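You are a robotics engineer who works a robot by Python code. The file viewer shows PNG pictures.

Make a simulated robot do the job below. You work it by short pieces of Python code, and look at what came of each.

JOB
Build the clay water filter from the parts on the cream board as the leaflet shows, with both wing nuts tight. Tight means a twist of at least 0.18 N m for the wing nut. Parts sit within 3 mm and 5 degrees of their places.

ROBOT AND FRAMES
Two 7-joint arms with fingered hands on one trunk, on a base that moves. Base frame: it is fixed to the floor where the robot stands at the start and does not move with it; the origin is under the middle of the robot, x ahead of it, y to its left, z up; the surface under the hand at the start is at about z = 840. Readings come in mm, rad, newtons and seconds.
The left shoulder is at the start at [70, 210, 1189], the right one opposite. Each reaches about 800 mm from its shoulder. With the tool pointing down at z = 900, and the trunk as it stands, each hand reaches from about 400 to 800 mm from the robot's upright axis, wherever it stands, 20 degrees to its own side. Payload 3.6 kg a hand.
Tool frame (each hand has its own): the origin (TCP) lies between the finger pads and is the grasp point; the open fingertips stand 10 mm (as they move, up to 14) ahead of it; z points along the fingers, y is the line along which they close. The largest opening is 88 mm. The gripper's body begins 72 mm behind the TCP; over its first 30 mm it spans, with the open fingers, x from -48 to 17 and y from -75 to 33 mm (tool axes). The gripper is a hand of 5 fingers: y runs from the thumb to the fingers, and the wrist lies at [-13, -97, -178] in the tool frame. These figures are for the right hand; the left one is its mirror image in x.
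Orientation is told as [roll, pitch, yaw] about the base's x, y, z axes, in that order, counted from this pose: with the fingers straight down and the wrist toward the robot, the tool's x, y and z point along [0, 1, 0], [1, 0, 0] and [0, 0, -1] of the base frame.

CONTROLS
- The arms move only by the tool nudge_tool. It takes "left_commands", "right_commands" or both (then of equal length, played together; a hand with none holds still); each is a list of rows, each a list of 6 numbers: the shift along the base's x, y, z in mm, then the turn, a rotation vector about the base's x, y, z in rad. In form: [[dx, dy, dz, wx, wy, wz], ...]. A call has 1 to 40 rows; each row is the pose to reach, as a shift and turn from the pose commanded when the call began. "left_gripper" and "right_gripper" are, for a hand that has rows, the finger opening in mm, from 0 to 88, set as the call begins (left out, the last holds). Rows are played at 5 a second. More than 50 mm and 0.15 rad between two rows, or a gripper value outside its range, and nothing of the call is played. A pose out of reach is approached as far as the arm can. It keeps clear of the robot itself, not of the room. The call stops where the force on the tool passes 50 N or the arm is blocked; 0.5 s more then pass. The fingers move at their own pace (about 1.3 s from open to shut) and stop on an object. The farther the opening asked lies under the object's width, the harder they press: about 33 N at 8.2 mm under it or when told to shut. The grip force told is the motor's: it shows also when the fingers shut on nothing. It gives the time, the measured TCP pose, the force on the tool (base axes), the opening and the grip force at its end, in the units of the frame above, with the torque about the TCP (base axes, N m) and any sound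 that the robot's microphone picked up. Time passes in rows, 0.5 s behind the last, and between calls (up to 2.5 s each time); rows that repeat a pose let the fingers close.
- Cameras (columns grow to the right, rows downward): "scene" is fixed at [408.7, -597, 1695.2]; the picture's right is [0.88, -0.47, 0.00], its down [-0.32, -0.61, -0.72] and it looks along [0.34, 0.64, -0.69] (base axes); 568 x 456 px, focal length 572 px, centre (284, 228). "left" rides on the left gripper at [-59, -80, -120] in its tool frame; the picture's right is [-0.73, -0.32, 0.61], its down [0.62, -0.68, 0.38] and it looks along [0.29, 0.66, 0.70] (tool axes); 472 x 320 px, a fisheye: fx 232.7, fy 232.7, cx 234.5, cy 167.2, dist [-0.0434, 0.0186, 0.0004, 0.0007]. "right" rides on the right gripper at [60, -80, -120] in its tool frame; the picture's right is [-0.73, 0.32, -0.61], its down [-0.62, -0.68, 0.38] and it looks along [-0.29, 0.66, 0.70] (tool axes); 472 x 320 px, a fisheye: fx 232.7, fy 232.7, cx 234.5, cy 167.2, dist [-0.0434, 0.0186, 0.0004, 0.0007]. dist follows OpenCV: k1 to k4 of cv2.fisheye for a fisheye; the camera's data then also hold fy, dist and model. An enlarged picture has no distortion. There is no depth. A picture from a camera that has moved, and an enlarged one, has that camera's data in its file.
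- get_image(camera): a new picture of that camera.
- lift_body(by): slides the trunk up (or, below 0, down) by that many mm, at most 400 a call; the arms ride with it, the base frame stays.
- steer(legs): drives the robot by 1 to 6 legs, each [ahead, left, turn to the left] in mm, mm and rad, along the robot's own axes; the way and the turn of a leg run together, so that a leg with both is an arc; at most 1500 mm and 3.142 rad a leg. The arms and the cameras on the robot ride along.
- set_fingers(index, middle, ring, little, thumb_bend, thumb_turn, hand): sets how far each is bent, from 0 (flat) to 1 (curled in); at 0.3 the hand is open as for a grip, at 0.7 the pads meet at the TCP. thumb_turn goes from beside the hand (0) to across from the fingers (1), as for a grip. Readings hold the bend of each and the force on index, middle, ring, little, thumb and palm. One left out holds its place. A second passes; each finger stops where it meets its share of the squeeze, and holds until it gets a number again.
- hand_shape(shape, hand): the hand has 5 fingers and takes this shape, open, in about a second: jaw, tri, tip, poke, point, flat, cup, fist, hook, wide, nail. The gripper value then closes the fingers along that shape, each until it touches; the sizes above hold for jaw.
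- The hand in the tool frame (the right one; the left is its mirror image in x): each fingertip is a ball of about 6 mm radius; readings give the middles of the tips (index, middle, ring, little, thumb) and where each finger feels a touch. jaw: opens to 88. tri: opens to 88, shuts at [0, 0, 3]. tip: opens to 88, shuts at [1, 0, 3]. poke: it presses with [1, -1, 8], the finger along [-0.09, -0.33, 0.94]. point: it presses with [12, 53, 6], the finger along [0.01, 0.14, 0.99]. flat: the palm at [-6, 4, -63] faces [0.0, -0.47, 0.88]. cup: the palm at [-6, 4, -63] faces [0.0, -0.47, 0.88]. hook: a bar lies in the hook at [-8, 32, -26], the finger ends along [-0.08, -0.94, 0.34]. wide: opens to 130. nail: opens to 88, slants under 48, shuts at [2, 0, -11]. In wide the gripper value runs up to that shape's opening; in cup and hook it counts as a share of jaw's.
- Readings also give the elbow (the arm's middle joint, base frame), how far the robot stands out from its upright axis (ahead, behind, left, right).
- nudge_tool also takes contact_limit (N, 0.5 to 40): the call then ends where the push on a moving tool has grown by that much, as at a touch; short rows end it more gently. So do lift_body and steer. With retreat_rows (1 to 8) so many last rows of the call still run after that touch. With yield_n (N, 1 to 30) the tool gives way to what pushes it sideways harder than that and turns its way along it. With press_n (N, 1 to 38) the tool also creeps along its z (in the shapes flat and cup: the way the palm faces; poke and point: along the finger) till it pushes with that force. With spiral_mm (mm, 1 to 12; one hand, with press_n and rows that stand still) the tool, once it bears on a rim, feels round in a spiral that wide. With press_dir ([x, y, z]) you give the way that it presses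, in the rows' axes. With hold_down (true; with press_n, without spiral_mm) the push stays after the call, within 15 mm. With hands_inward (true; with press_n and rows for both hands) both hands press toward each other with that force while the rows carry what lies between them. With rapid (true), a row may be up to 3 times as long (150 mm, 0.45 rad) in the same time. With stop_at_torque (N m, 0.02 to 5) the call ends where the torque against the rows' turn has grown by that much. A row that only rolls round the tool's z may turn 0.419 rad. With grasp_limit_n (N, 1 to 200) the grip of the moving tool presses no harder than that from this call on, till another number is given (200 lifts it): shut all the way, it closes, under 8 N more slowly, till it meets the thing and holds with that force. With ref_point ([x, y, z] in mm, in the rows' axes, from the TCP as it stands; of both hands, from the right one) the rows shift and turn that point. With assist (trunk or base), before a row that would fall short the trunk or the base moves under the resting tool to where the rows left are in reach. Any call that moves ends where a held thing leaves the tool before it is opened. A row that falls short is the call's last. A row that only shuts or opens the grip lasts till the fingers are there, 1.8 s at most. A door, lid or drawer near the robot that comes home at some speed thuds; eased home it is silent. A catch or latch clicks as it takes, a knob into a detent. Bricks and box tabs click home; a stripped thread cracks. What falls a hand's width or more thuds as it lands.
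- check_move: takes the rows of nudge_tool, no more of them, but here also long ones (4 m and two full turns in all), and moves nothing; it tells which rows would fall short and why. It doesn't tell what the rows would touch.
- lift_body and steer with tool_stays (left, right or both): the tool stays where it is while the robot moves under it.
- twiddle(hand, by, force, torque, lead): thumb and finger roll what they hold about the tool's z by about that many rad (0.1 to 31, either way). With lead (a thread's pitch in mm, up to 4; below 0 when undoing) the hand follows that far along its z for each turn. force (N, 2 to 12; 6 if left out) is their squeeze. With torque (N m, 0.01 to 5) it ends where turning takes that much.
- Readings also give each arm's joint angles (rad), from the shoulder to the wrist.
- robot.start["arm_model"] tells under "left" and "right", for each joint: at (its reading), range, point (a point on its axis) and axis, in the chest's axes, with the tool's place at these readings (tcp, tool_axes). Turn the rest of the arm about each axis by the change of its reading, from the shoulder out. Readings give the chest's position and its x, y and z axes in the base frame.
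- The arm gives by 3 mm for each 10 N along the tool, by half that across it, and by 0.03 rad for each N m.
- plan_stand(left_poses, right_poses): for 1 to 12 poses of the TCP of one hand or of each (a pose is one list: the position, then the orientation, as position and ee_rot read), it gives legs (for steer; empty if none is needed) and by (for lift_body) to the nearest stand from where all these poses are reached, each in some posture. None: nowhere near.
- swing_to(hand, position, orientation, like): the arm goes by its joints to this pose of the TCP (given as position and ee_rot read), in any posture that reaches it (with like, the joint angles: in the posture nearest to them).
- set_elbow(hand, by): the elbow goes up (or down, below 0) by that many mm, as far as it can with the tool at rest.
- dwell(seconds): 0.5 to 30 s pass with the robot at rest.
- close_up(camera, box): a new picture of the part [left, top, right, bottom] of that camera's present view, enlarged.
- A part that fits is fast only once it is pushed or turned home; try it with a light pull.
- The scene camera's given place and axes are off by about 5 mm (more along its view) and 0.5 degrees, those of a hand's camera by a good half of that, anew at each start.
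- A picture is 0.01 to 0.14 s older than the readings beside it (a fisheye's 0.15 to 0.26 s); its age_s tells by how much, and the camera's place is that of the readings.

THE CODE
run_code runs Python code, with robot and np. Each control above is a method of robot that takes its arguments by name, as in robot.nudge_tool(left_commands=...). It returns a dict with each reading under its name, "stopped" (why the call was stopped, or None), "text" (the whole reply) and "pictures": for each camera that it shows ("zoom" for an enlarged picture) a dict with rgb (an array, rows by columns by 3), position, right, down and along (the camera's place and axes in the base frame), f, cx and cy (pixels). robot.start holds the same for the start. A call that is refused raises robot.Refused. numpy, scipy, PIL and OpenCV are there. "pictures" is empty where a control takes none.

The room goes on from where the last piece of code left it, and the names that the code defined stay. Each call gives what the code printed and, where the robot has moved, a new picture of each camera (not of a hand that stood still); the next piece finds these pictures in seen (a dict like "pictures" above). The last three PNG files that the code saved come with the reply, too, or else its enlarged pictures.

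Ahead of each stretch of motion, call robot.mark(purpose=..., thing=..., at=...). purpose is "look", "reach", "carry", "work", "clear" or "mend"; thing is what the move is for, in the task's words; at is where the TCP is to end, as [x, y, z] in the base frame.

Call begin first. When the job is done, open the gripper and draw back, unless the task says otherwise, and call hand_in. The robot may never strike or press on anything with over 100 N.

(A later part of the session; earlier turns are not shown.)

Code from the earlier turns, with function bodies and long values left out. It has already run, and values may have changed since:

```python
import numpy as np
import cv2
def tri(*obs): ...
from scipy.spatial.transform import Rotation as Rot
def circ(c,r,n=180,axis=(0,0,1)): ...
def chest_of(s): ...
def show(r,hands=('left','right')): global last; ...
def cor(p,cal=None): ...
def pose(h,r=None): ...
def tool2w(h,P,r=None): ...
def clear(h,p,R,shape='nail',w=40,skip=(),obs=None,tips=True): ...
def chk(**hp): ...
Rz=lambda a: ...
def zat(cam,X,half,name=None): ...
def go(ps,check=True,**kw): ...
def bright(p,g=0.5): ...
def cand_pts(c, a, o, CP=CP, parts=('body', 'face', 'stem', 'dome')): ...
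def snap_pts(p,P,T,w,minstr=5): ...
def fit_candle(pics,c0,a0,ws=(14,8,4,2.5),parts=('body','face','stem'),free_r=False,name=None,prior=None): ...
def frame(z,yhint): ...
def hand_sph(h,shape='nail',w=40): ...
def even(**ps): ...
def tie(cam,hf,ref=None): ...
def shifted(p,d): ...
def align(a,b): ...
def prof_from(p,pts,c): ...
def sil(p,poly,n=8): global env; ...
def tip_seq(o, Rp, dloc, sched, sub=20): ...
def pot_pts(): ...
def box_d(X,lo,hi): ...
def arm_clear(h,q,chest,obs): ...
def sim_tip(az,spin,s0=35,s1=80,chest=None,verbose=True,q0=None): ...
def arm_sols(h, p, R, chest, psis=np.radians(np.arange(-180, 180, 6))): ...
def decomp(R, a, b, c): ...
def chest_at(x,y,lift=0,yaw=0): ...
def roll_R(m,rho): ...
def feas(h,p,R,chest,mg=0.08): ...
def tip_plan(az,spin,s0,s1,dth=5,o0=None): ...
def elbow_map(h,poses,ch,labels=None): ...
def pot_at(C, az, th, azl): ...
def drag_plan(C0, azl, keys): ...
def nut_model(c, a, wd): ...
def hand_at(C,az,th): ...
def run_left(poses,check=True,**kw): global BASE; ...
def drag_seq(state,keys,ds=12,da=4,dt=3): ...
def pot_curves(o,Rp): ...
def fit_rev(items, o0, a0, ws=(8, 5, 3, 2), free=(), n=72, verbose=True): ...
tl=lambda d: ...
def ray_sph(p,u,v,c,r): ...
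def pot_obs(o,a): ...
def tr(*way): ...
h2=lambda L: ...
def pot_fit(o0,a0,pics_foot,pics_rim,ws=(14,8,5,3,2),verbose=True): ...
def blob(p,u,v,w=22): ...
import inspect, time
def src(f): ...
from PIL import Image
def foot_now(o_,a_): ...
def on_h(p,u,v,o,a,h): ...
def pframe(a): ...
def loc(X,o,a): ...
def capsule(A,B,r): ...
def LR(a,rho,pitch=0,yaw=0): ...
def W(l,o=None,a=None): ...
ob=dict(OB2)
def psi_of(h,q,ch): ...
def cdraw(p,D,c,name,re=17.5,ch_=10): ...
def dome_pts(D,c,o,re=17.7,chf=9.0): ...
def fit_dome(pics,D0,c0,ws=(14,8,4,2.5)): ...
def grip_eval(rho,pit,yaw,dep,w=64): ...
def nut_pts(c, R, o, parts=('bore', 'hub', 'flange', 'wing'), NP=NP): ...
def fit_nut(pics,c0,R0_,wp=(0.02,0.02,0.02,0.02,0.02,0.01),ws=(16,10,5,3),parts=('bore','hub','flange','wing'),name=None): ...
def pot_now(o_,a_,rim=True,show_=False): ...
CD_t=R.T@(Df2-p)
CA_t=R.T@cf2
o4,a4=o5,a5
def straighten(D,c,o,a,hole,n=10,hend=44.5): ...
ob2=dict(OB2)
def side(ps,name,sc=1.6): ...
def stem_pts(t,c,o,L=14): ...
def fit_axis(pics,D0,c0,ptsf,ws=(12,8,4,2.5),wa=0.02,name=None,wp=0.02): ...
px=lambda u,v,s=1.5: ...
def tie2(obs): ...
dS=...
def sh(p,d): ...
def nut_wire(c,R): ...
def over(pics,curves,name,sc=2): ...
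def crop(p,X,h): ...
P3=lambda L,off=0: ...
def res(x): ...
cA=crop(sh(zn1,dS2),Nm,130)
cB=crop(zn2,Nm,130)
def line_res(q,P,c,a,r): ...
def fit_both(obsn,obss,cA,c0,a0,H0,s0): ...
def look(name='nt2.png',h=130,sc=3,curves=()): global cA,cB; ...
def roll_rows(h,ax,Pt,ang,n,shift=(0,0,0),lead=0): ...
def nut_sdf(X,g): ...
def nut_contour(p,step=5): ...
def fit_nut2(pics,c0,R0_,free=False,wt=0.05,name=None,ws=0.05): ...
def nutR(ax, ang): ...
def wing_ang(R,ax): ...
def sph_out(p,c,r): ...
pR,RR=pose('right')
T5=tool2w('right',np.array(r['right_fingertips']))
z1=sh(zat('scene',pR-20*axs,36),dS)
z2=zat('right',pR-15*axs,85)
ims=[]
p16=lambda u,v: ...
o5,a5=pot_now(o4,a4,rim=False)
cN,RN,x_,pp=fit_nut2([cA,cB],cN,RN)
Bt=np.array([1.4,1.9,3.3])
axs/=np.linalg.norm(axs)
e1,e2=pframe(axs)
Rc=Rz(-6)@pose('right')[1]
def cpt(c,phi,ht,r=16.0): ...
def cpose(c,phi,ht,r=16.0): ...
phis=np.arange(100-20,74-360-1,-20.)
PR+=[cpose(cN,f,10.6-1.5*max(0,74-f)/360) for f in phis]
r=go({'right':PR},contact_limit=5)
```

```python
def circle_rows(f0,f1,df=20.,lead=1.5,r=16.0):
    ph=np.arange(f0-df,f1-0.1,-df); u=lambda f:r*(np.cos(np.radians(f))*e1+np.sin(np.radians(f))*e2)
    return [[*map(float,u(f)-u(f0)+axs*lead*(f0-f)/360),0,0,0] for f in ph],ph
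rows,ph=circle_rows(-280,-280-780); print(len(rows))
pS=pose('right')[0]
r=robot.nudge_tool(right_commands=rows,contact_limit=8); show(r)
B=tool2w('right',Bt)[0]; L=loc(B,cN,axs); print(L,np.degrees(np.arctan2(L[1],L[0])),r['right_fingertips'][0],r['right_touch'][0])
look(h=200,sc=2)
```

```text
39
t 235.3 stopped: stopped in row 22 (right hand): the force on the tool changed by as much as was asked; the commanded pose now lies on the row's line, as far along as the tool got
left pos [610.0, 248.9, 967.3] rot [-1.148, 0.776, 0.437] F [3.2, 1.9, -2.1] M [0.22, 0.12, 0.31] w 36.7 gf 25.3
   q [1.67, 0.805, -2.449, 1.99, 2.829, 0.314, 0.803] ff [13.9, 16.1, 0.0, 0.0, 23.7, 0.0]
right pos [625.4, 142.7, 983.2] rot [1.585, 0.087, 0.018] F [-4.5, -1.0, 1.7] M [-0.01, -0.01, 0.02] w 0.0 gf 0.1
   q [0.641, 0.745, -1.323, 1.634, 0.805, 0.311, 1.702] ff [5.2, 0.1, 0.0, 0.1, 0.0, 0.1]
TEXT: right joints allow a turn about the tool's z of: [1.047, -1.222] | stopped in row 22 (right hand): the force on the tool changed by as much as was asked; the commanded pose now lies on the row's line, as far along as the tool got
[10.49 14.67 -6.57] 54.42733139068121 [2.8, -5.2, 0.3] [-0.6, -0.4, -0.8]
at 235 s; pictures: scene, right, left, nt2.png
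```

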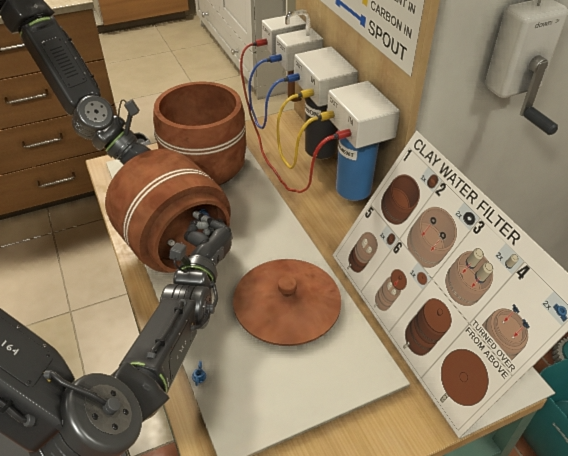

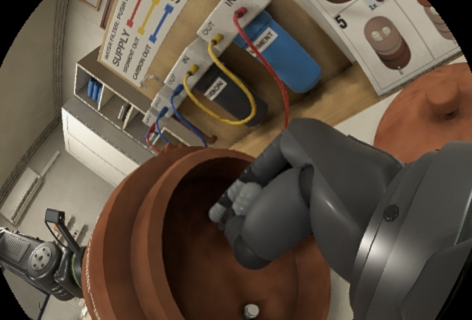

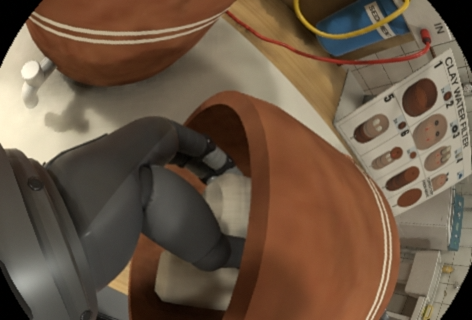

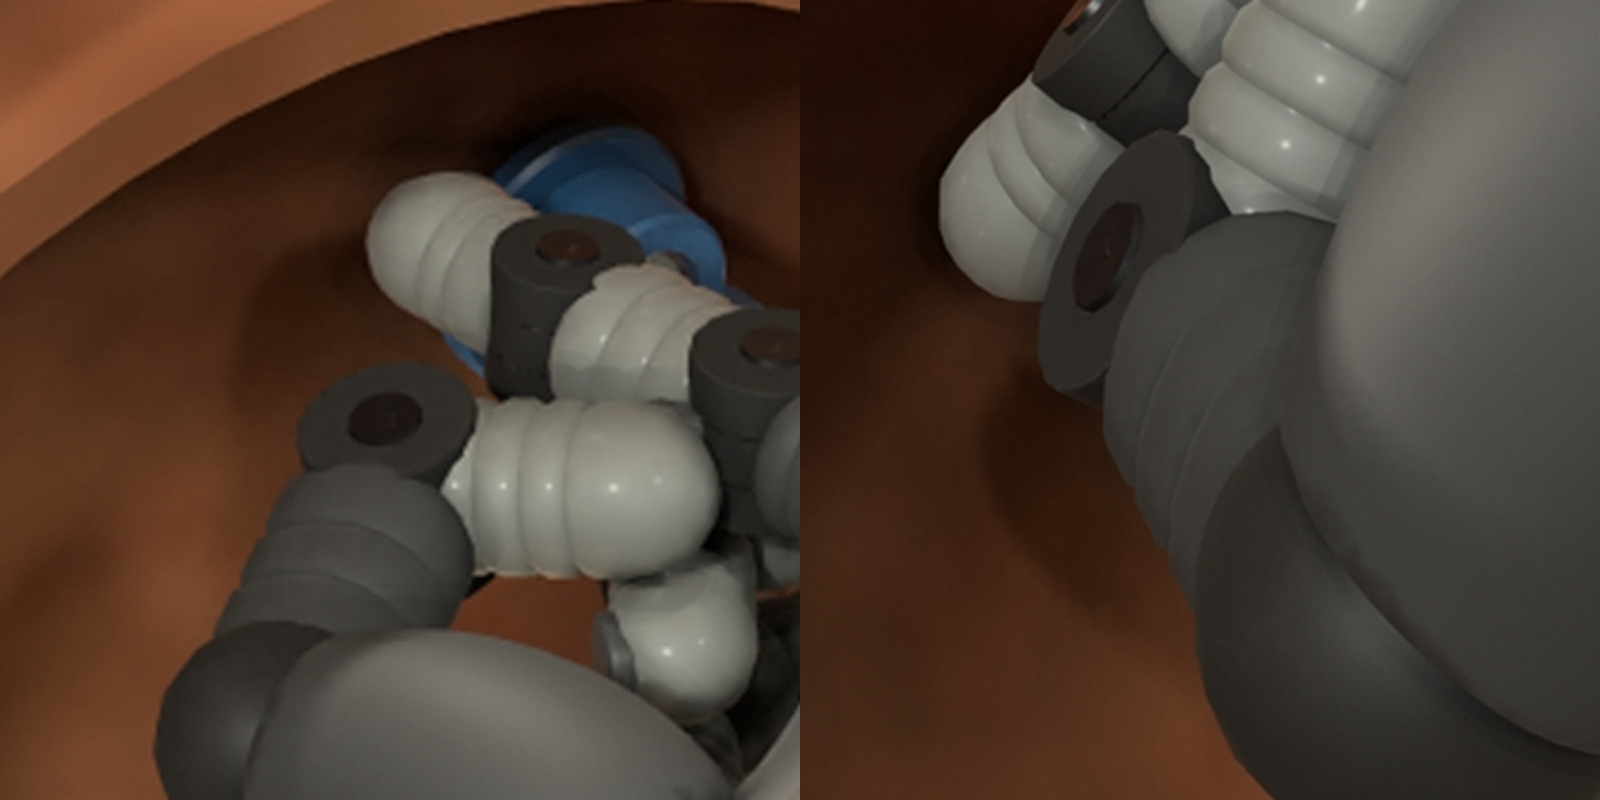

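```python
pR,RR=pose('right')
robot.mark(purpose='mend',thing='finger off the wing nut',at=[float(v) for v in (pR-18*e1-26*axs).round()])
rows=[[*map(float,-a_*e1+b_*e2-c_*axs),0,0,0] for a_,b_,c_ in [(4,0,0),(9,0.5,0),(14,1,1),(18,2,6),(18,2,16),(14,-4,28),(10,-10,34)]]
r=robot.nudge_tool(right_commands=rows); show(r)
r=robot.dwell(seconds=0.6); last=r; print(r['left_mean force'],r['left_moment'],r['left_fingertips'],r['left_position'])
look(h=200,sc=2)
```

```text
t 237.3 stopped: None
left pos [607.6, 246.4, 968.9] rot [-1.164, 0.778, 0.407] F [-2.2, 1.4, 1.3] M [-0.18, -0.04, -0.18] w 35.6 gf 26.3
   q [1.656, 0.819, -2.431, 1.986, 2.808, 0.293, 0.803] ff [12.1, 13.0, 0.0, 0.0, 26.3, 0.0]
right pos [619.7, 107.0, 972.0] rot [1.585, 0.085, 0.018] F [-0.6, -0.3, -0.4] M [0.04, -0.01, 0.0] w 0.0 gf 0.0
   q [0.667, 0.822, -1.391, 1.613, 0.761, 0.414, 1.782] ff [0.1, 0.1, 0.1, 0.0, 0.0, 0.0]
TEXT: right joints allow a turn about the tool's z of: [1.047, -1.222]
[-2.45, 0.86, 1.41] [-0.2, -0.03, -0.19] [[-8.8, 24.0, 4.1], [6.2, 27.2, 3.8], [21.3, -4.3, -54.6], [31.4, -4.5, -58.1], [0.5, -31.0, 1.8]] [607.6, 246.5, 969.1]
at 238 s; pictures: scene, right, nt2.png
```

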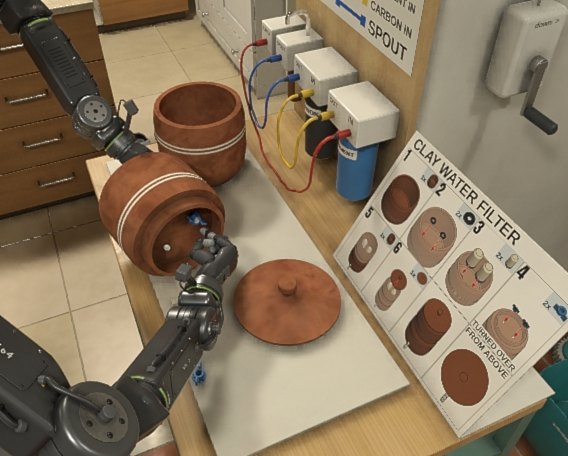

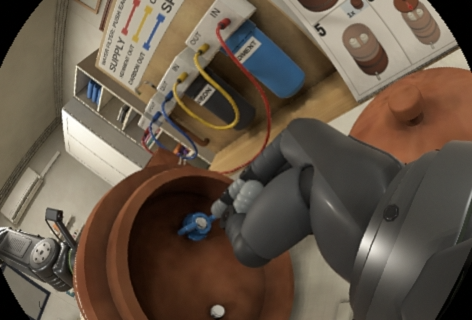

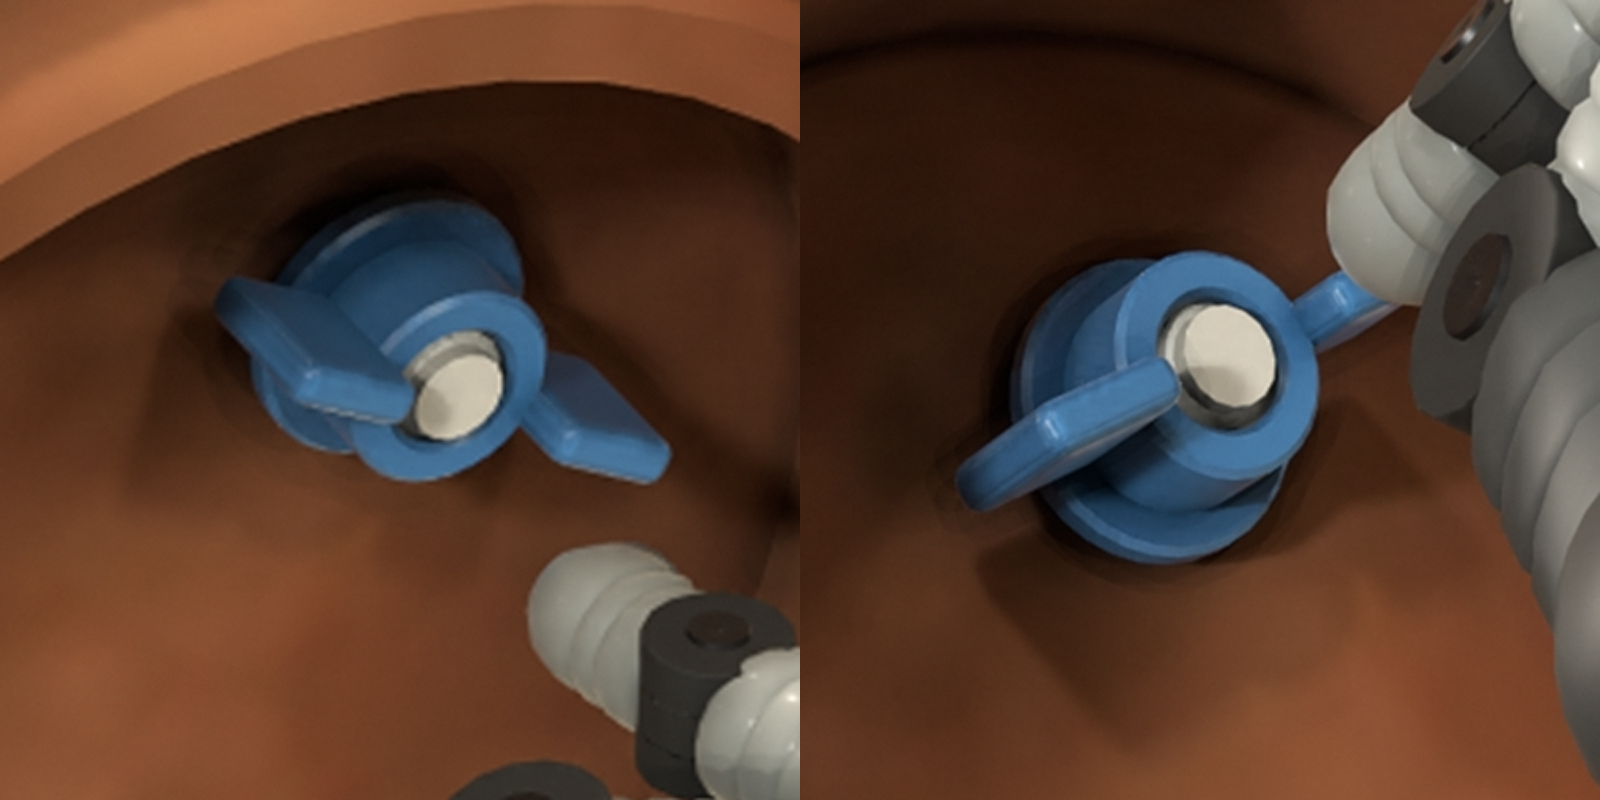

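```python
cN0,RN0=cN.copy(),RN.copy()
cN,RN,x_,pp=fit_nut2([cA,cB],cN+3*axs+3*e1,nutR(axs,158),name='nt2.png'); print(cN,(-RN[:,2]).round(3),wing_ang(RN,axs),loc(cN,cN0,axs))
p2=lambda u,v:((u+.5)/2-.5,(v+.5)/2-.5)
Tp,e_=tri((cor(pp[0]),*p2(459,397)),(cor(pp[1]),*p2(1229-800,356))); print('tip above flange',RN.T@(Tp-cN),e_)
def pot2(o_,a_,name=None):
    zf=shifted(sh(zat('scene',o_+10*a_,75),dS),x_[6]*dS/np.linalg.norm(dS)); zr=zat('right',o_+5*a_,150)
    o,a=pot_fit(o_,a_,[zf,zr],[],ws=(14,8,5,3,2))
    if name: over([zf,zr],[circ(o,72.4,90,a),circ(o,78.7,90,a),circ(o+20.7*a,96.5,90,a)],name,1.5)
    return o,a
o5,a5=pot2(o4+[3,-2,2],a4,'st.png'); print(o5,a5.round(3),loc(cN,o5,a5),np.degrees(np.arccos(-RN[:,2]@a5)))
```

```text
nut: inliers 137 of 170 x [-0.81  1.43 -2.68  0.97 -0.58 -6.62 -0.47]
[618.66 157.22 968.12] [-0.17  0.98 -0.03] 139.0088566302859 [ 3.22 -1.63  5.68]
tip above flange [ 0.04  0.11 12.68] [0.09, 0.09]
rh [[72.4, 0.0], [78.7, 0.0], [96.5, 20.7]] [(0, 53, 0.49), (0, 44, 0.29), (1, 50, 0.21), (1, 41, 0.31), (2, 49, 0.25), (2, 29, 0.1)]
[592.11 123.35 949.24] [-0.19  0.98 -0.01] [32.44 19.18 28.07] 1.5087182120900902
at 238 s; pictures: nt2.png, st.png
```

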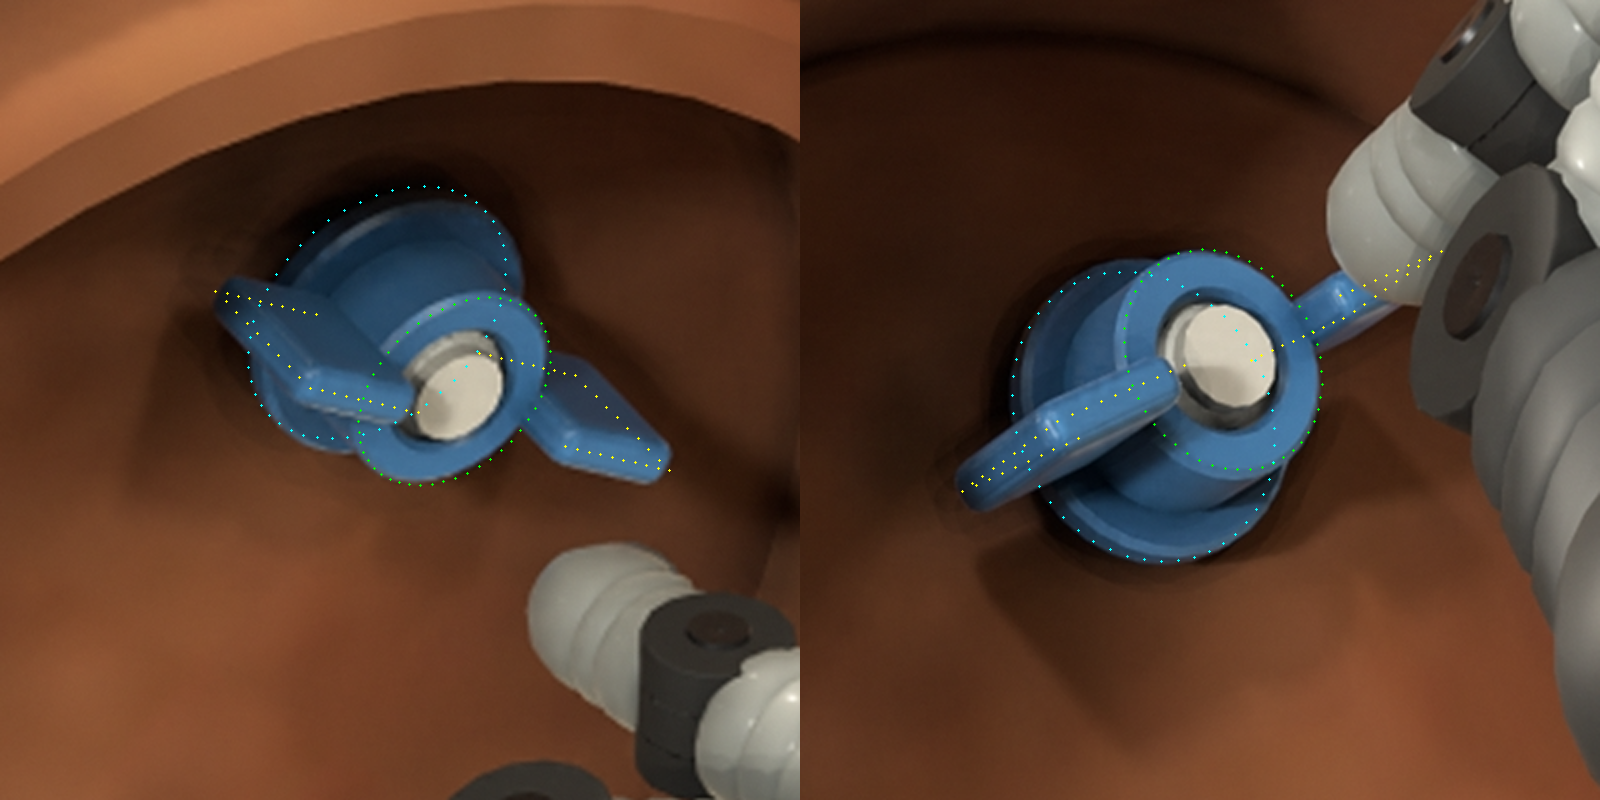

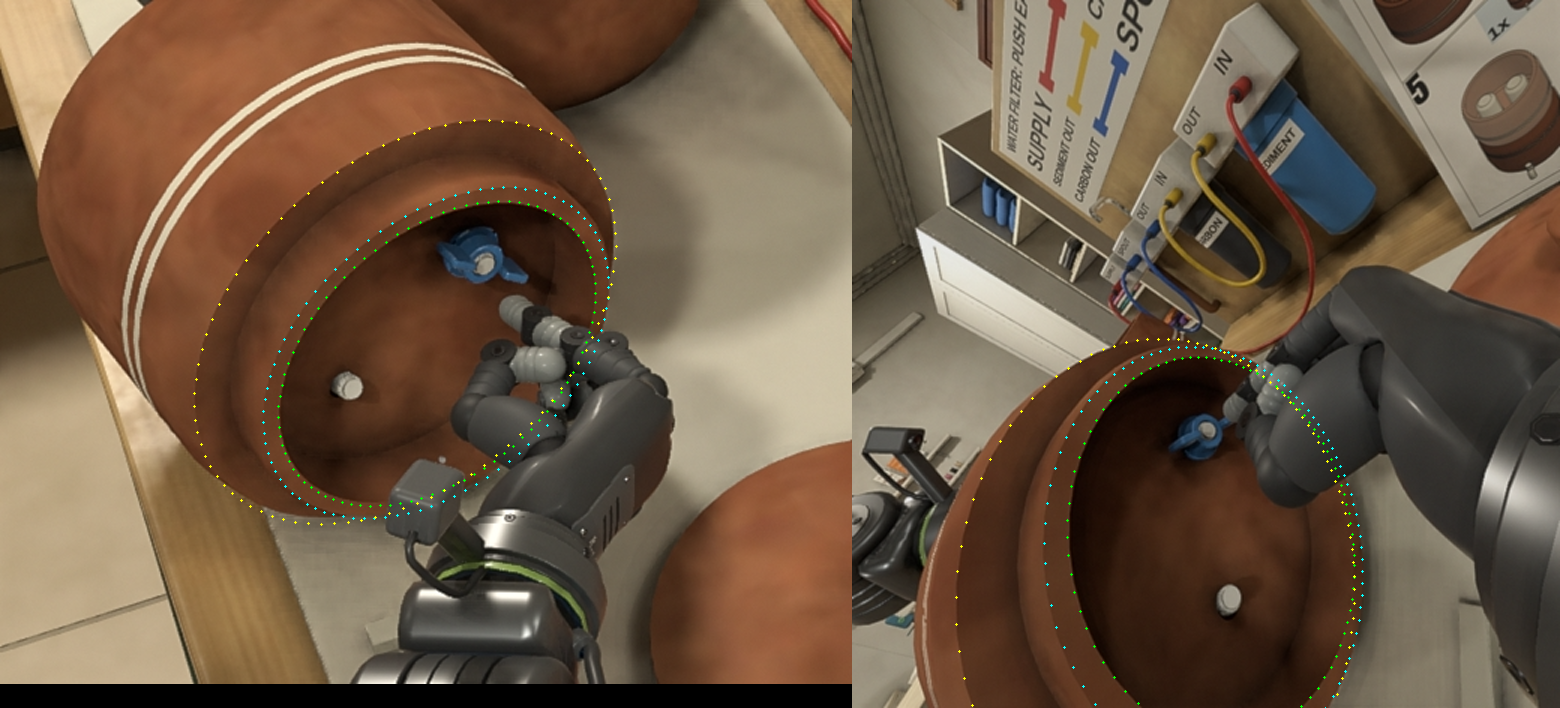

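```python
def nut_contour(p,step=5):
    im=cv2.resize(np.asarray(p['rgb']).astype(np.float32),None,fx=2,fy=2,interpolation=cv2.INTER_CUBIC); im=cv2.GaussianBlur(im,(0,0),1.0)
    m=((im[...,2]-im[...,0])>5).astype(np.uint8); m=cv2.morphologyEx(m,cv2.MORPH_OPEN,np.ones((5,5)))
    m&=cv2.dilate(((im[...,2]-im[...,0])>22).astype(np.uint8),np.ones((21,21)))
    brown=((im[...,0]>1.45*im[...,1])|((im.sum(2)<70)&(im[...,0]>=im[...,2]))).astype(np.uint8); near=cv2.blur(brown.astype(np.float32),(15,15))
    cs,_=cv2.findContours(m,cv2.RETR_EXTERNAL,cv2.CHAIN_APPROX_NONE); P=[c[:,0] for c in cs if len(c)>80]
    if not P: return np.zeros((0,2))
    P=np.concatenate(P)[::step]; H,W_=m.shape; ok=(near[P[:,1],P[:,0]]>0.2)&(P[:,0]>2)&(P[:,1]>2)&(P[:,0]<W_-3)&(P[:,1]<H-3)
    return (P[ok]+.5)/2-.5
cN,RN,x_,pp=fit_nut2([cA,cB],cN,RN,name='nt2.png',wt=0.02); print(cN,(-RN[:,2]).round(3),wing_ang(RN,axs))
Tp,e_=tri((cor(pp[0]),*p2(459,397)),(cor(pp[1]),*p2(1229-800,356))); print('tip above flange',RN.T@(Tp-cN),e_,loc(cN,o5,a5))
pL,RL=pose('left'); print('by hand: dome',pL+RL@CD_t,'axis',(RL@CA_t).round(3),'by nut: dome',Tp-125*RN[:,2])
zA=zat('left',pL,80); Dq,cq=Tp-125*RN[:,2],-RN[:,2]; cdraw(zA,Dq,cq,'zA.png',17.7,9)
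```

```text
nut: inliers 283 of 369 x [ 0.05  0.01  0.03  0.03  0.25  0.03 -0.51]
[618.62 157.18 968.14] [-0.16  0.99 -0.04] 139.14024501513845
tip above flange [-0.14  0.12 12.64] [0.07, 0.07] [32.39 19.2  28.04]
by hand: dome [603.16 271.67 967.69] axis [-0.11  0.99  0.  ] by nut: dome [600.42 267.96 963.51]
at 238 s; pictures: nt2.png, zA.png
```

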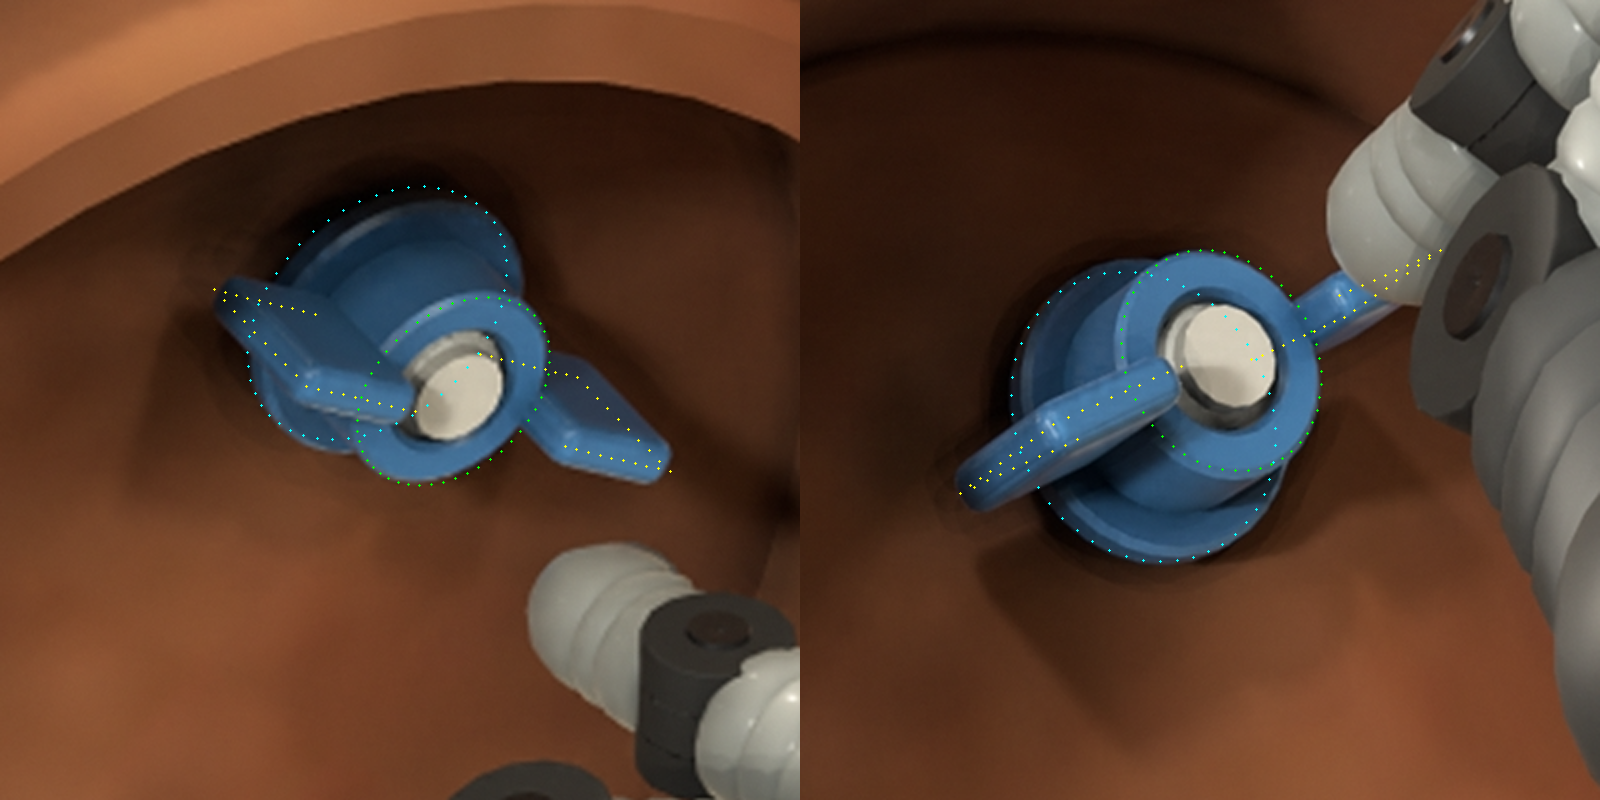

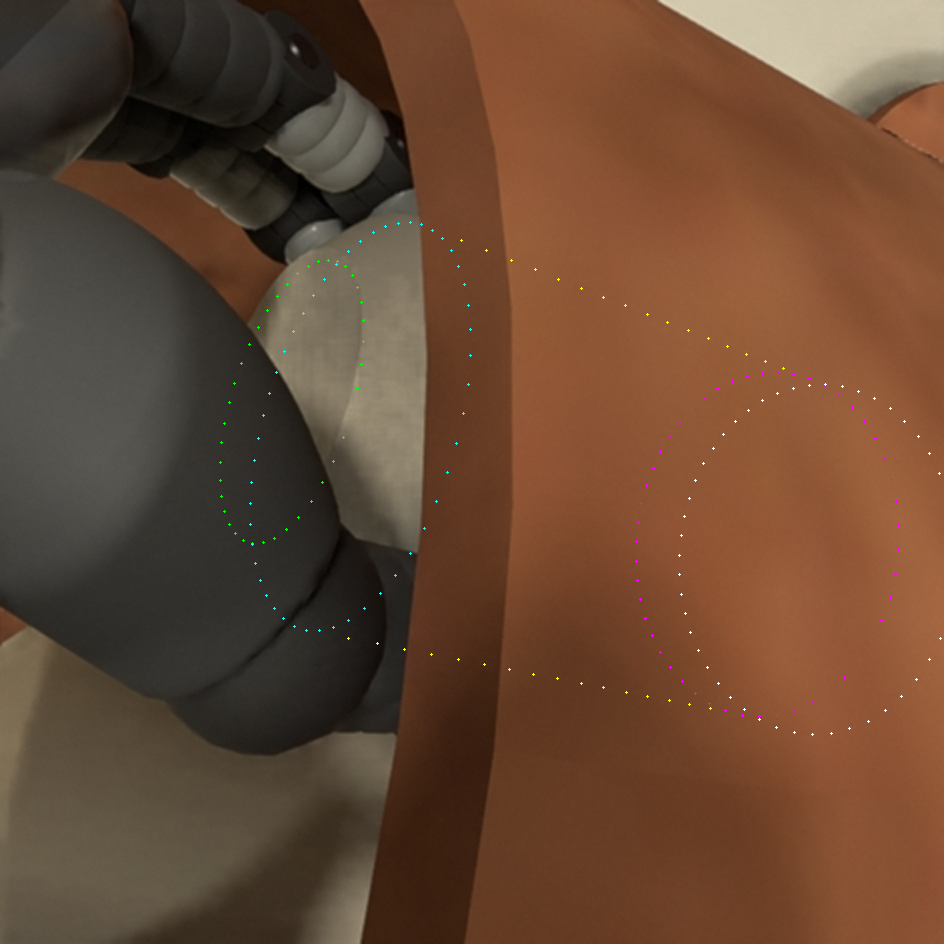

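```python
o4,a4=o5,a5; ex,ez=pframe(a4)
Dq=np.array([601.0,268.5,965.5]); axs=(Dq-Tp)/np.linalg.norm(Dq-Tp); e1,e2=pframe(axs); print(axs.round(3),a4.round(3),loc(Dq,o4,a4),RL.T@(Dq-24*axs-pL),RL.T@axs)
Dn=W([-37,-57,137]); Hn=W([-32.4,-19.2,35]); cn=(Dn-Hn)/np.linalg.norm(Dn-Hn)
ob['pot']=pot_obs(o4,a4); ob['near']=capsule(Dn-95*cn,Dn,26)
def rot_about(p,R,C,ax,ang):
    Q=Rot.from_rotvec(ax*ang).as_matrix(); return C+Q@(p-C),Q@R
ch=chest_of(last); q=np.array(last['left_joint angles'])
for ph in range(-60,151,15):
    p,R=rot_about(pL,RL,Dq,-axs,np.radians(ph)); 
    c=clear('left',p,R,'tri',46,obs=ob); c2=clear('left',p,R,'tri',60,obs=ob)
    print(ph,{k:v for k,v in c.items() if v[0]<15},{k:v for k,v in c2.items() if v[0]<15},len(feas('left',p,R,ch)))
PLs=[rot_about(pL,RL,Dq,-axs,np.radians(ph)) for ph in np.arange(8,121,8)]
chk(left=PLs)
ob2['pot']=pot_obs(o4,a4)
for rho in (105,112,118):
    R=roll_R(axs,rho); p=cN-R@np.array([-0.3,1.0,12.3]); print(rho,loc(p,o4,a4),clear('right',p,R,'tri',36,obs=ob2,tips=False),clear('right',p,R,'tri',12,obs=ob2,tips=False)['pot'])
```

```text
[-0.16  0.99 -0.02] [-0.19  0.98 -0.01] [ 35.99  17.75 140.71] [ 3.92 -0.2   2.16] [ 0.24  0.19 -0.95]
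-60 {'lower': (-4.7, 3), 'pot': (-12.8, 38)} {'lower': (-4.7, 3), 'pot': (-13.9, 38)} 13
-45 {'pot': (-9.3, 38)} {'pot': (-10.4, 38)} 15
-30 {'pot': (-4.2, 38)} {'pot': (-5.2, 38)} 16
-15 {'pot': (2.2, 38)} {'pot': (1.3, 38)} 18
0 {'pot': (1.2, 42)} {'pot': (-1.0, 42)} 19
15 {'pot': (-1.8, 42)} {'pot': (-4.3, 42)} 24
30 {'pot': (-3.4, 42)} {'pot': (-6.1, 42)} 26
45 {'pot': (-3.6, 42)} {'pot': (-6.6, 42)} 26
60 {'pot': (-2.5, 42)} {'pot': (-5.6, 42)} 29
75 {'pot': (0.0, 42)} {'pot': (-3.2, 42)} 28
90 {'board': (-11.3, 2), 'pot': (3.9, 42)} {'board': (-11.3, 2), 'pot': (0.6, 42)} 23
105 {'board': (-39.2, 2), 'pot': (8.0, 46)} {'board': (-39.2, 2), 'pot': (5.0, 46)} 20
120 {'board': (-60.7, 2), 'pot': (12.1, 46)} {'board': (-60.7, 2), 'pot': (9.2, 46)} 4
135 {'tap': (10.9, 2), 'board': (-74.4, 2), 'pot': (12.3, 53)} {'tap': (10.9, 2), 'board': (-74.4, 2), 'pot': (12.3, 53)} 0
150 {'tap': (-10.9, 2), 'board': (-79.4, 2), 'pot': (13.1, 53)} {'tap': (-10.9, 2), 'board': (-79.4, 2), 'pot': (13.1, 53)} 0
every row is in reach
left fingertips at the last pose, as now bent (base frame): [[601.0, 246.0, 992.0], [615.0, 252.0, 990.0], [595.0, 302.0, 948.0], [602.0, 309.0, 944.0], [596.0, 236.0, 937.0]]
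105 [30.97 19.39 15.78] {'lower': (198.0, 45), 'lid': (39.9, 2), 'tap': (287.3, 45), 'bars': (44.4, 2), 'back': (176.7, 44), 'board': (27.2, 2), 'pot': (-0.9, 42)} (9.2, 42)
112 [30.97 19.27 15.78] {'lower': (198.2, 45), 'lid': (28.5, 2), 'tap': (287.9, 45), 'bars': (36.2, 2), 'back': (175.6, 49), 'board': (16.3, 2), 'pot': (-0.8, 42)} (9.6, 42)
118 [30.99 19.16 15.78] {'lower': (198.5, 45), 'lid': (18.6, 2), 'tap': (288.4, 45), 'bars': (29.8, 2), 'back': (173.0, 49), 'board': (7.6, 2), 'pot': (-0.5, 42)} (10.0, 42)
at 238 s; pictures: scene
```

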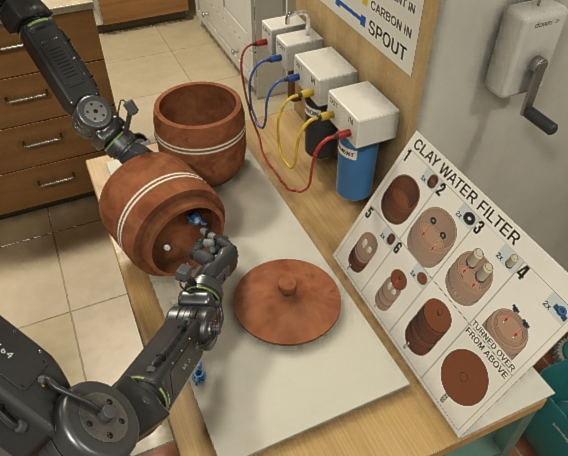

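```python
def sim_spin(pathf,th0,cx,cz,mu,tau,off,turns=2.0,N=9000,rb=5.6):
    # vectorised over cases; q: ball relative to nut, th: wing angle (rad); forces N, lengths mm
    n=len(cx); q=pathf(0.0)+off; th=np.full(n,th0); st=np.zeros((3,n)); kc=8.0; Fmax=np.zeros(n); K=np.stack([1/cx,1/cz],1); sway=np.zeros(n)
    for i in range(N):
        u=pathf(turns*i/N)+off; F=K*(u-q); Fmax=np.maximum(Fmax,np.hypot(*F.T)); T=np.zeros(n); con=[]
        w=np.stack([np.cos(th),np.sin(th)],1); tn=np.stack([-w[:,1],w[:,0]],1)
        for j in range(3):
            if j==0: cp=q/np.hypot(*q.T)[:,None]*8.8
            else:
                sg=1 if j==1 else -1; cp=sg*np.clip((q*w).sum(1)*sg,8,19.8)[:,None]*w+np.clip((q*tn).sum(1),-2,2)[:,None]*tn
            d=q-cp; L=np.hypot(*d.T)+1e-9; nn=d/L[:,None]; fn=np.maximum(rb-L,0)*kc; tt=np.stack([-nn[:,1],nn[:,0]],1)
            st[j]=np.clip(st[j],-mu*fn,mu*fn); f=fn[:,None]*nn+st[j][:,None]*tt; F=F+f; T-=cp[:,0]*f[:,1]-cp[:,1]*f[:,0]; con.append((cp,tt))
        dq=F*0.035; dth=np.sign(T)*np.maximum(np.abs(T)-tau,0)*0.00012
        for j,(cp,tt) in enumerate(con): st[j]-=kc*((dq-dth[:,None]*np.stack([-cp[:,1],cp[:,0]],1))*tt).sum(1)
        q=q+dq; th=th+dth
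    return (th0-th)/2/np.pi,Fmax
import itertools
cases=np.array(list(itertools.product([2.5,3.7,5],[0.8,1.6],[0.6,1.0,1.5],[20,32],[-1.5,0,1.5],[-1,1])),float)
def ell(a,b,sh_=0,p=2.0,f0=185):
    def f(t):
        ph=np.radians(f0)-2*np.pi*t; c,s_=np.cos(ph),np.sin(ph); k=(abs(c)**p+abs(s_)**p)**(-1/p); g=min(1,t*6)
        return np.array([(a*g+17*(1-g))*k*c+g*sh_*k*s_,b*k*s_])
    return f
t0=time.time()
for prm in [(16,16,0,2),(20,17,0,2),(22,17,0,2),(20,17,6,2),(19,17,5,3),(22,17,6,3)]:
    tn_,Fm=sim_spin(ell(*prm),np.radians(139),cases[:,0],cases[:,1],cases[:,2],cases[:,3],cases[:,4:6],N=12000)
    print(prm,'ok %.2f'%np.mean(tn_>1.7),'mean turns %.2f'%tn_.mean(),'Fmax med %.1f max %.1f'%(np.median(Fm),Fm.max()),round(time.time()-t0))
```

```text
(16, 16, 0, 2) ok 0.58 mean turns 1.21 Fmax med 13.6 max 32.9 10
(20, 17, 0, 2) ok 0.87 mean turns 1.72 Fmax med 6.6 max 35.3 19
(22, 17, 0, 2) ok 0.74 mean turns 1.65 Fmax med 5.9 max 21.5 29
(20, 17, 6, 2) ok 0.92 mean turns 1.78 Fmax med 4.7 max 29.5 40
(19, 17, 5, 3) ok 0.93 mean turns 1.82 Fmax med 4.7 max 29.0 53
(22, 17, 6, 3) ok 0.56 mean turns 1.46 Fmax med 4.1 max 21.1 62
at 238 s; pictures: none, as the robot has not moved
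```

```python
def sim_many(prms,cases,N=14000):
    Pm=np.repeat(np.array(prms,float),len(cases),0); C=np.tile(cases,(len(prms),1))
    def f(t):
        ph=np.radians(185)-2*np.pi*t; c,s_=np.cos(ph),np.sin(ph); k=(abs(c)**Pm[:,3]+abs(s_)**Pm[:,3])**(-1/Pm[:,3]); g=min(1,t*6)
        return np.stack([(Pm[:,0]*g+17*(1-g))*k*c+g*Pm[:,2]*k*s_,Pm[:,1]*k*s_],1)
    tn_,Fm=sim_spin(f,np.radians(139),C[:,0],C[:,1],C[:,2],C[:,3],C[:,4:6],N=N)
    return tn_.reshape(len(prms),-1),Fm.reshape(len(prms),-1)
cases=np.array(list(itertools.product([2.5,4.0],[1.2],[0.7,1.3],[22,34],[-1.5,1.5],[-1,1])),float)
prms=list(itertools.product([18,19.5,21],[16.5,17.5,18.5],[3,6,9],[2,2.8]))
t0=time.time(); tn_,Fm=sim_many(prms,cases); print(time.time()-t0)
sc_=sorted(zip(-((tn_>1.65)&(Fm<8)).mean(1),np.median(Fm,1).round(1),Fm.max(1).round(1),prms))
for s_ in sc_[:14]: print(s_)
```

```text
37.51926636695862
(np.float64(-0.9375), np.float64(4.1), np.float64(10.3), (19.5, 18.5, 6, 2))
(np.float64(-0.9375), np.float64(4.2), np.float64(10.3), (19.5, 18.5, 3, 2.8))
(np.float64(-0.9375), np.float64(4.2), np.float64(11.6), (21, 18.5, 3, 2))
(np.float64(-0.875), np.float64(4.0), np.float64(9.3), (21, 17.5, 6, 2))
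(np.float64(-0.875), np.float64(4.1), np.float64(7.0), (19.5, 17.5, 9, 2))
(np.float64(-0.875), np.float64(4.1), np.float64(11.7), (19.5, 17.5, 6, 2))
(np.float64(-0.875), np.float64(4.2), np.float64(9.3), (18, 17.5, 9, 2))
(np.float64(-0.875), np.float64(4.2), np.float64(11.7), (19.5, 17.5, 3, 2.8))
(np.float64(-0.875), np.float64(4.2), np.float64(22.9), (19.5, 16.5, 6, 2))
(np.float64(-0.875), np.float64(4.3), np.float64(10.2), (18, 16.5, 9, 2))
(np.float64(-0.875), np.float64(4.3), np.float64(10.6), (21, 16.5, 6, 2))
(np.float64(-0.875), np.float64(4.3), np.float64(10.9), (18, 16.5, 6, 2.8))
(np.float64(-0.875), np.float64(4.3), np.float64(23.5), (21, 17.5, 3, 2))
(np.float64(-0.875), np.float64(4.3), np.float64(23.8), (19.5, 16.5, 3, 2.8))
at 238 s; pictures: none, as the robot has not moved
```

```python
axs=a4.copy(); e1,e2=pframe(axs); pR,RR=pose('right'); pL,RL=pose('left'); Rc=RR
def oval(c,phi,ht,g=1.0,a=20.0,b=18.0,shr=6.5):
    f=np.radians(phi); return c-ht*axs+((a*g+17*(1-g))*np.cos(f)+g*shr*np.sin(f))*e1+(b*g+17*(1-g))*np.sin(f)*e2
cC=cN-0.5*e1+0.3*e2
way=[oval(cC,220,30,0),oval(cC,212,21,0),oval(cC,200,13,0),oval(cC,185,9.6,0)]
way=[0.5*(pR+RR@Bt+way[0])]+way
phis=np.arange(185-22.5,185-765-1,-22.5); way+=[oval(cC,f,9.6-1.0*(185-f)/360,min(1,(185-f)/60)) for f in phis]
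PR=[(w-Rc@Bt,Rc) for w in way]; print(len(PR),phis[-1])
PL=[(pL+(-4.0*e1+2.2*e2)*min(1,(i+1)/3),RL) for i in range(len(PR))]
robot.mark(purpose='work',thing='wing nut on the far candle',at=[float(v) for v in PR[-1][0].round()])
r=go({'left':PL,'right':PR},contact_limit=7.5)
B=tool2w('right',r['right_fingertips'][0])[0]; L=loc(B,cN,axs); print(L,np.degrees(np.arctan2(L[1],L[0])),r['right_fingertips'][0],r['right_touch'][0])
H_=cN+2*axs
look(h=200,sc=2)
```

```text
39 -580.0
t 250.8 stopped: None
left pos [603.8, 246.3, 971.5] rot [-1.159, 0.776, 0.419] F [0.8, 0.3, -1.2] M [-0.05, 0.02, 0.04] w 35.4 gf 26.3
   q [1.672, 0.817, -2.447, 2.009, 2.82, 0.312, 0.799] ff [13.3, 14.6, 0.1, 0.0, 25.0, 0.0]
right pos [607.3, 145.3, 980.1] rot [1.585, 0.085, 0.018] F [-2.0, -0.7, -0.2] M [-0.01, -0.01, 0.01] w 0.0 gf 0.1
   q [0.571, 0.759, -1.279, 1.686, 0.822, 0.295, 1.634] ff [2.1, 0.1, 0.0, 0.0, 0.0, 0.1]
TEXT: left joints allow a turn about the tool's z of: [2.443, -0.175] | right joints allow a turn about the tool's z of: [0.698, -1.222]
[-14.02  13.8   -7.47] 135.4474906097024 [1.8, -1.2, 2.1] [6.8, 3.5, -2.2]
at 251 s; pictures: scene, right, left, nt2.png
```

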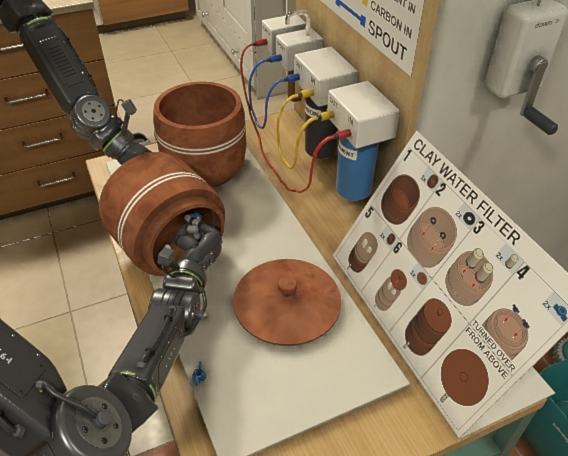

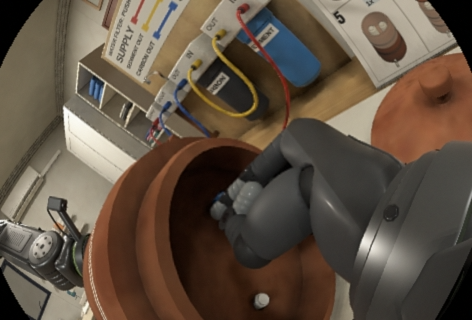

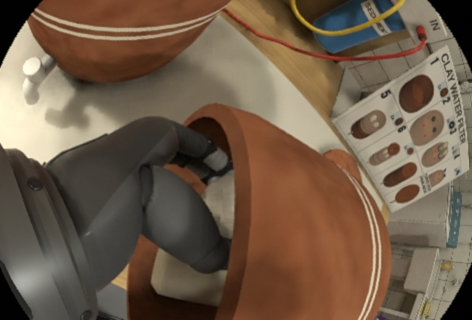

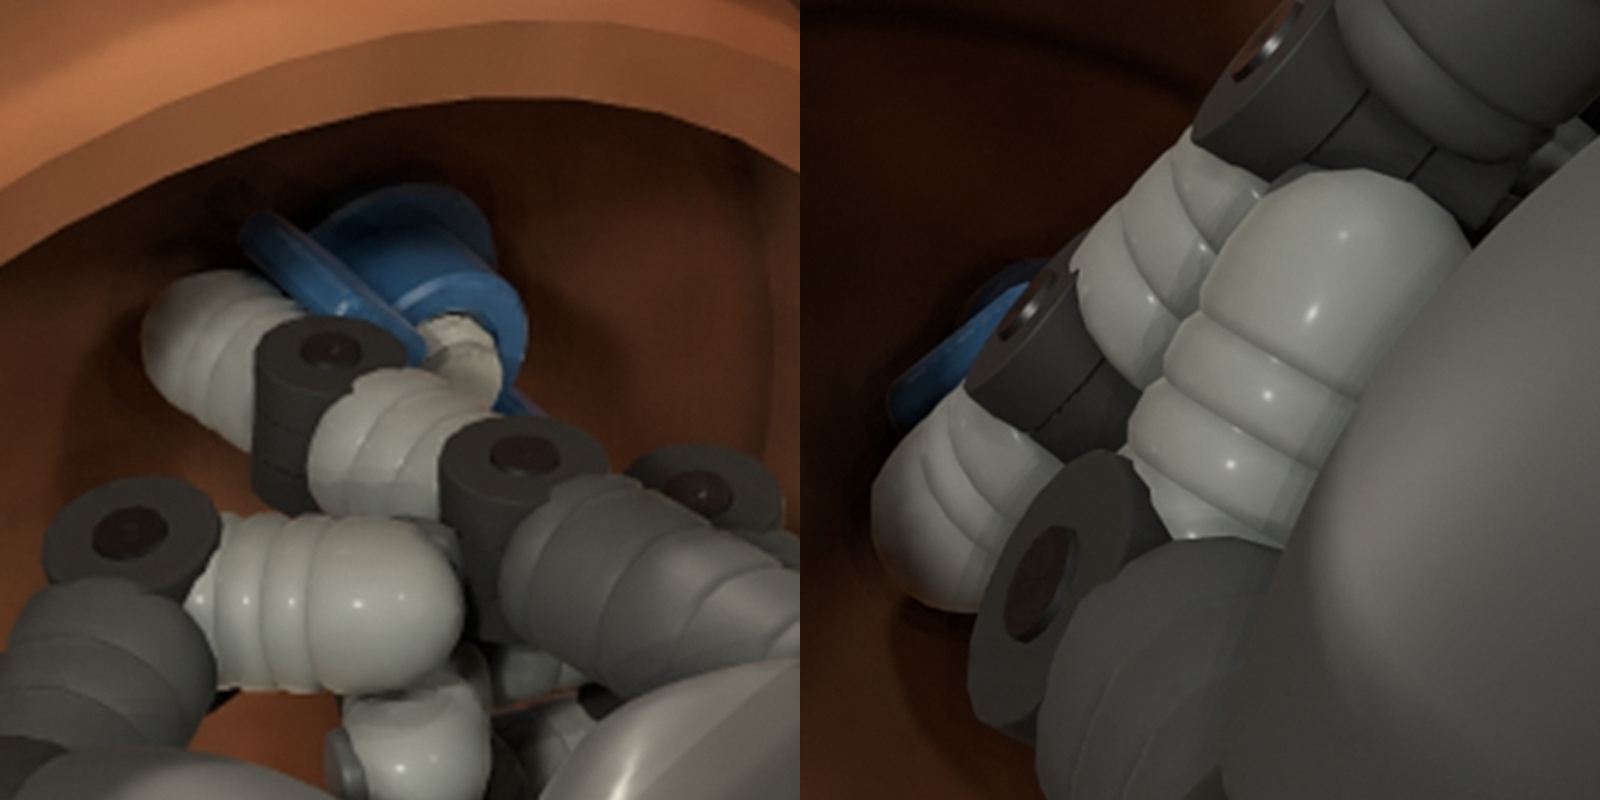

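```python
z=sh(zat('scene',cN-8*axs,12),dS)
c2,R2,x2,pp2=fit_nut2([cA],cN+0.5*axs,nutR(axs,118),wt=0.5,ws=0.3); print(c2,wing_ang(R2,axs),loc(c2,cN,axs))
over([z],[circ(c2+12*R2[:,2],8.8,60,axs),circ(c2+12*R2[:,2],5.3,40,axs),circ(c2+14*R2[:,2],4.3,30,axs),circ(c2+16*R2[:,2],4.3,30,axs)],'st.png',2)
```

```text
nut: inliers 28 of 30 x [ 0.39 -3.3  -0.71  1.23 -0.   -1.65  0.  ]
[621.07 158.9  970.03] 113.26570408690989 [2.72 1.9  1.21]
at 251 s; pictures: st.png
```

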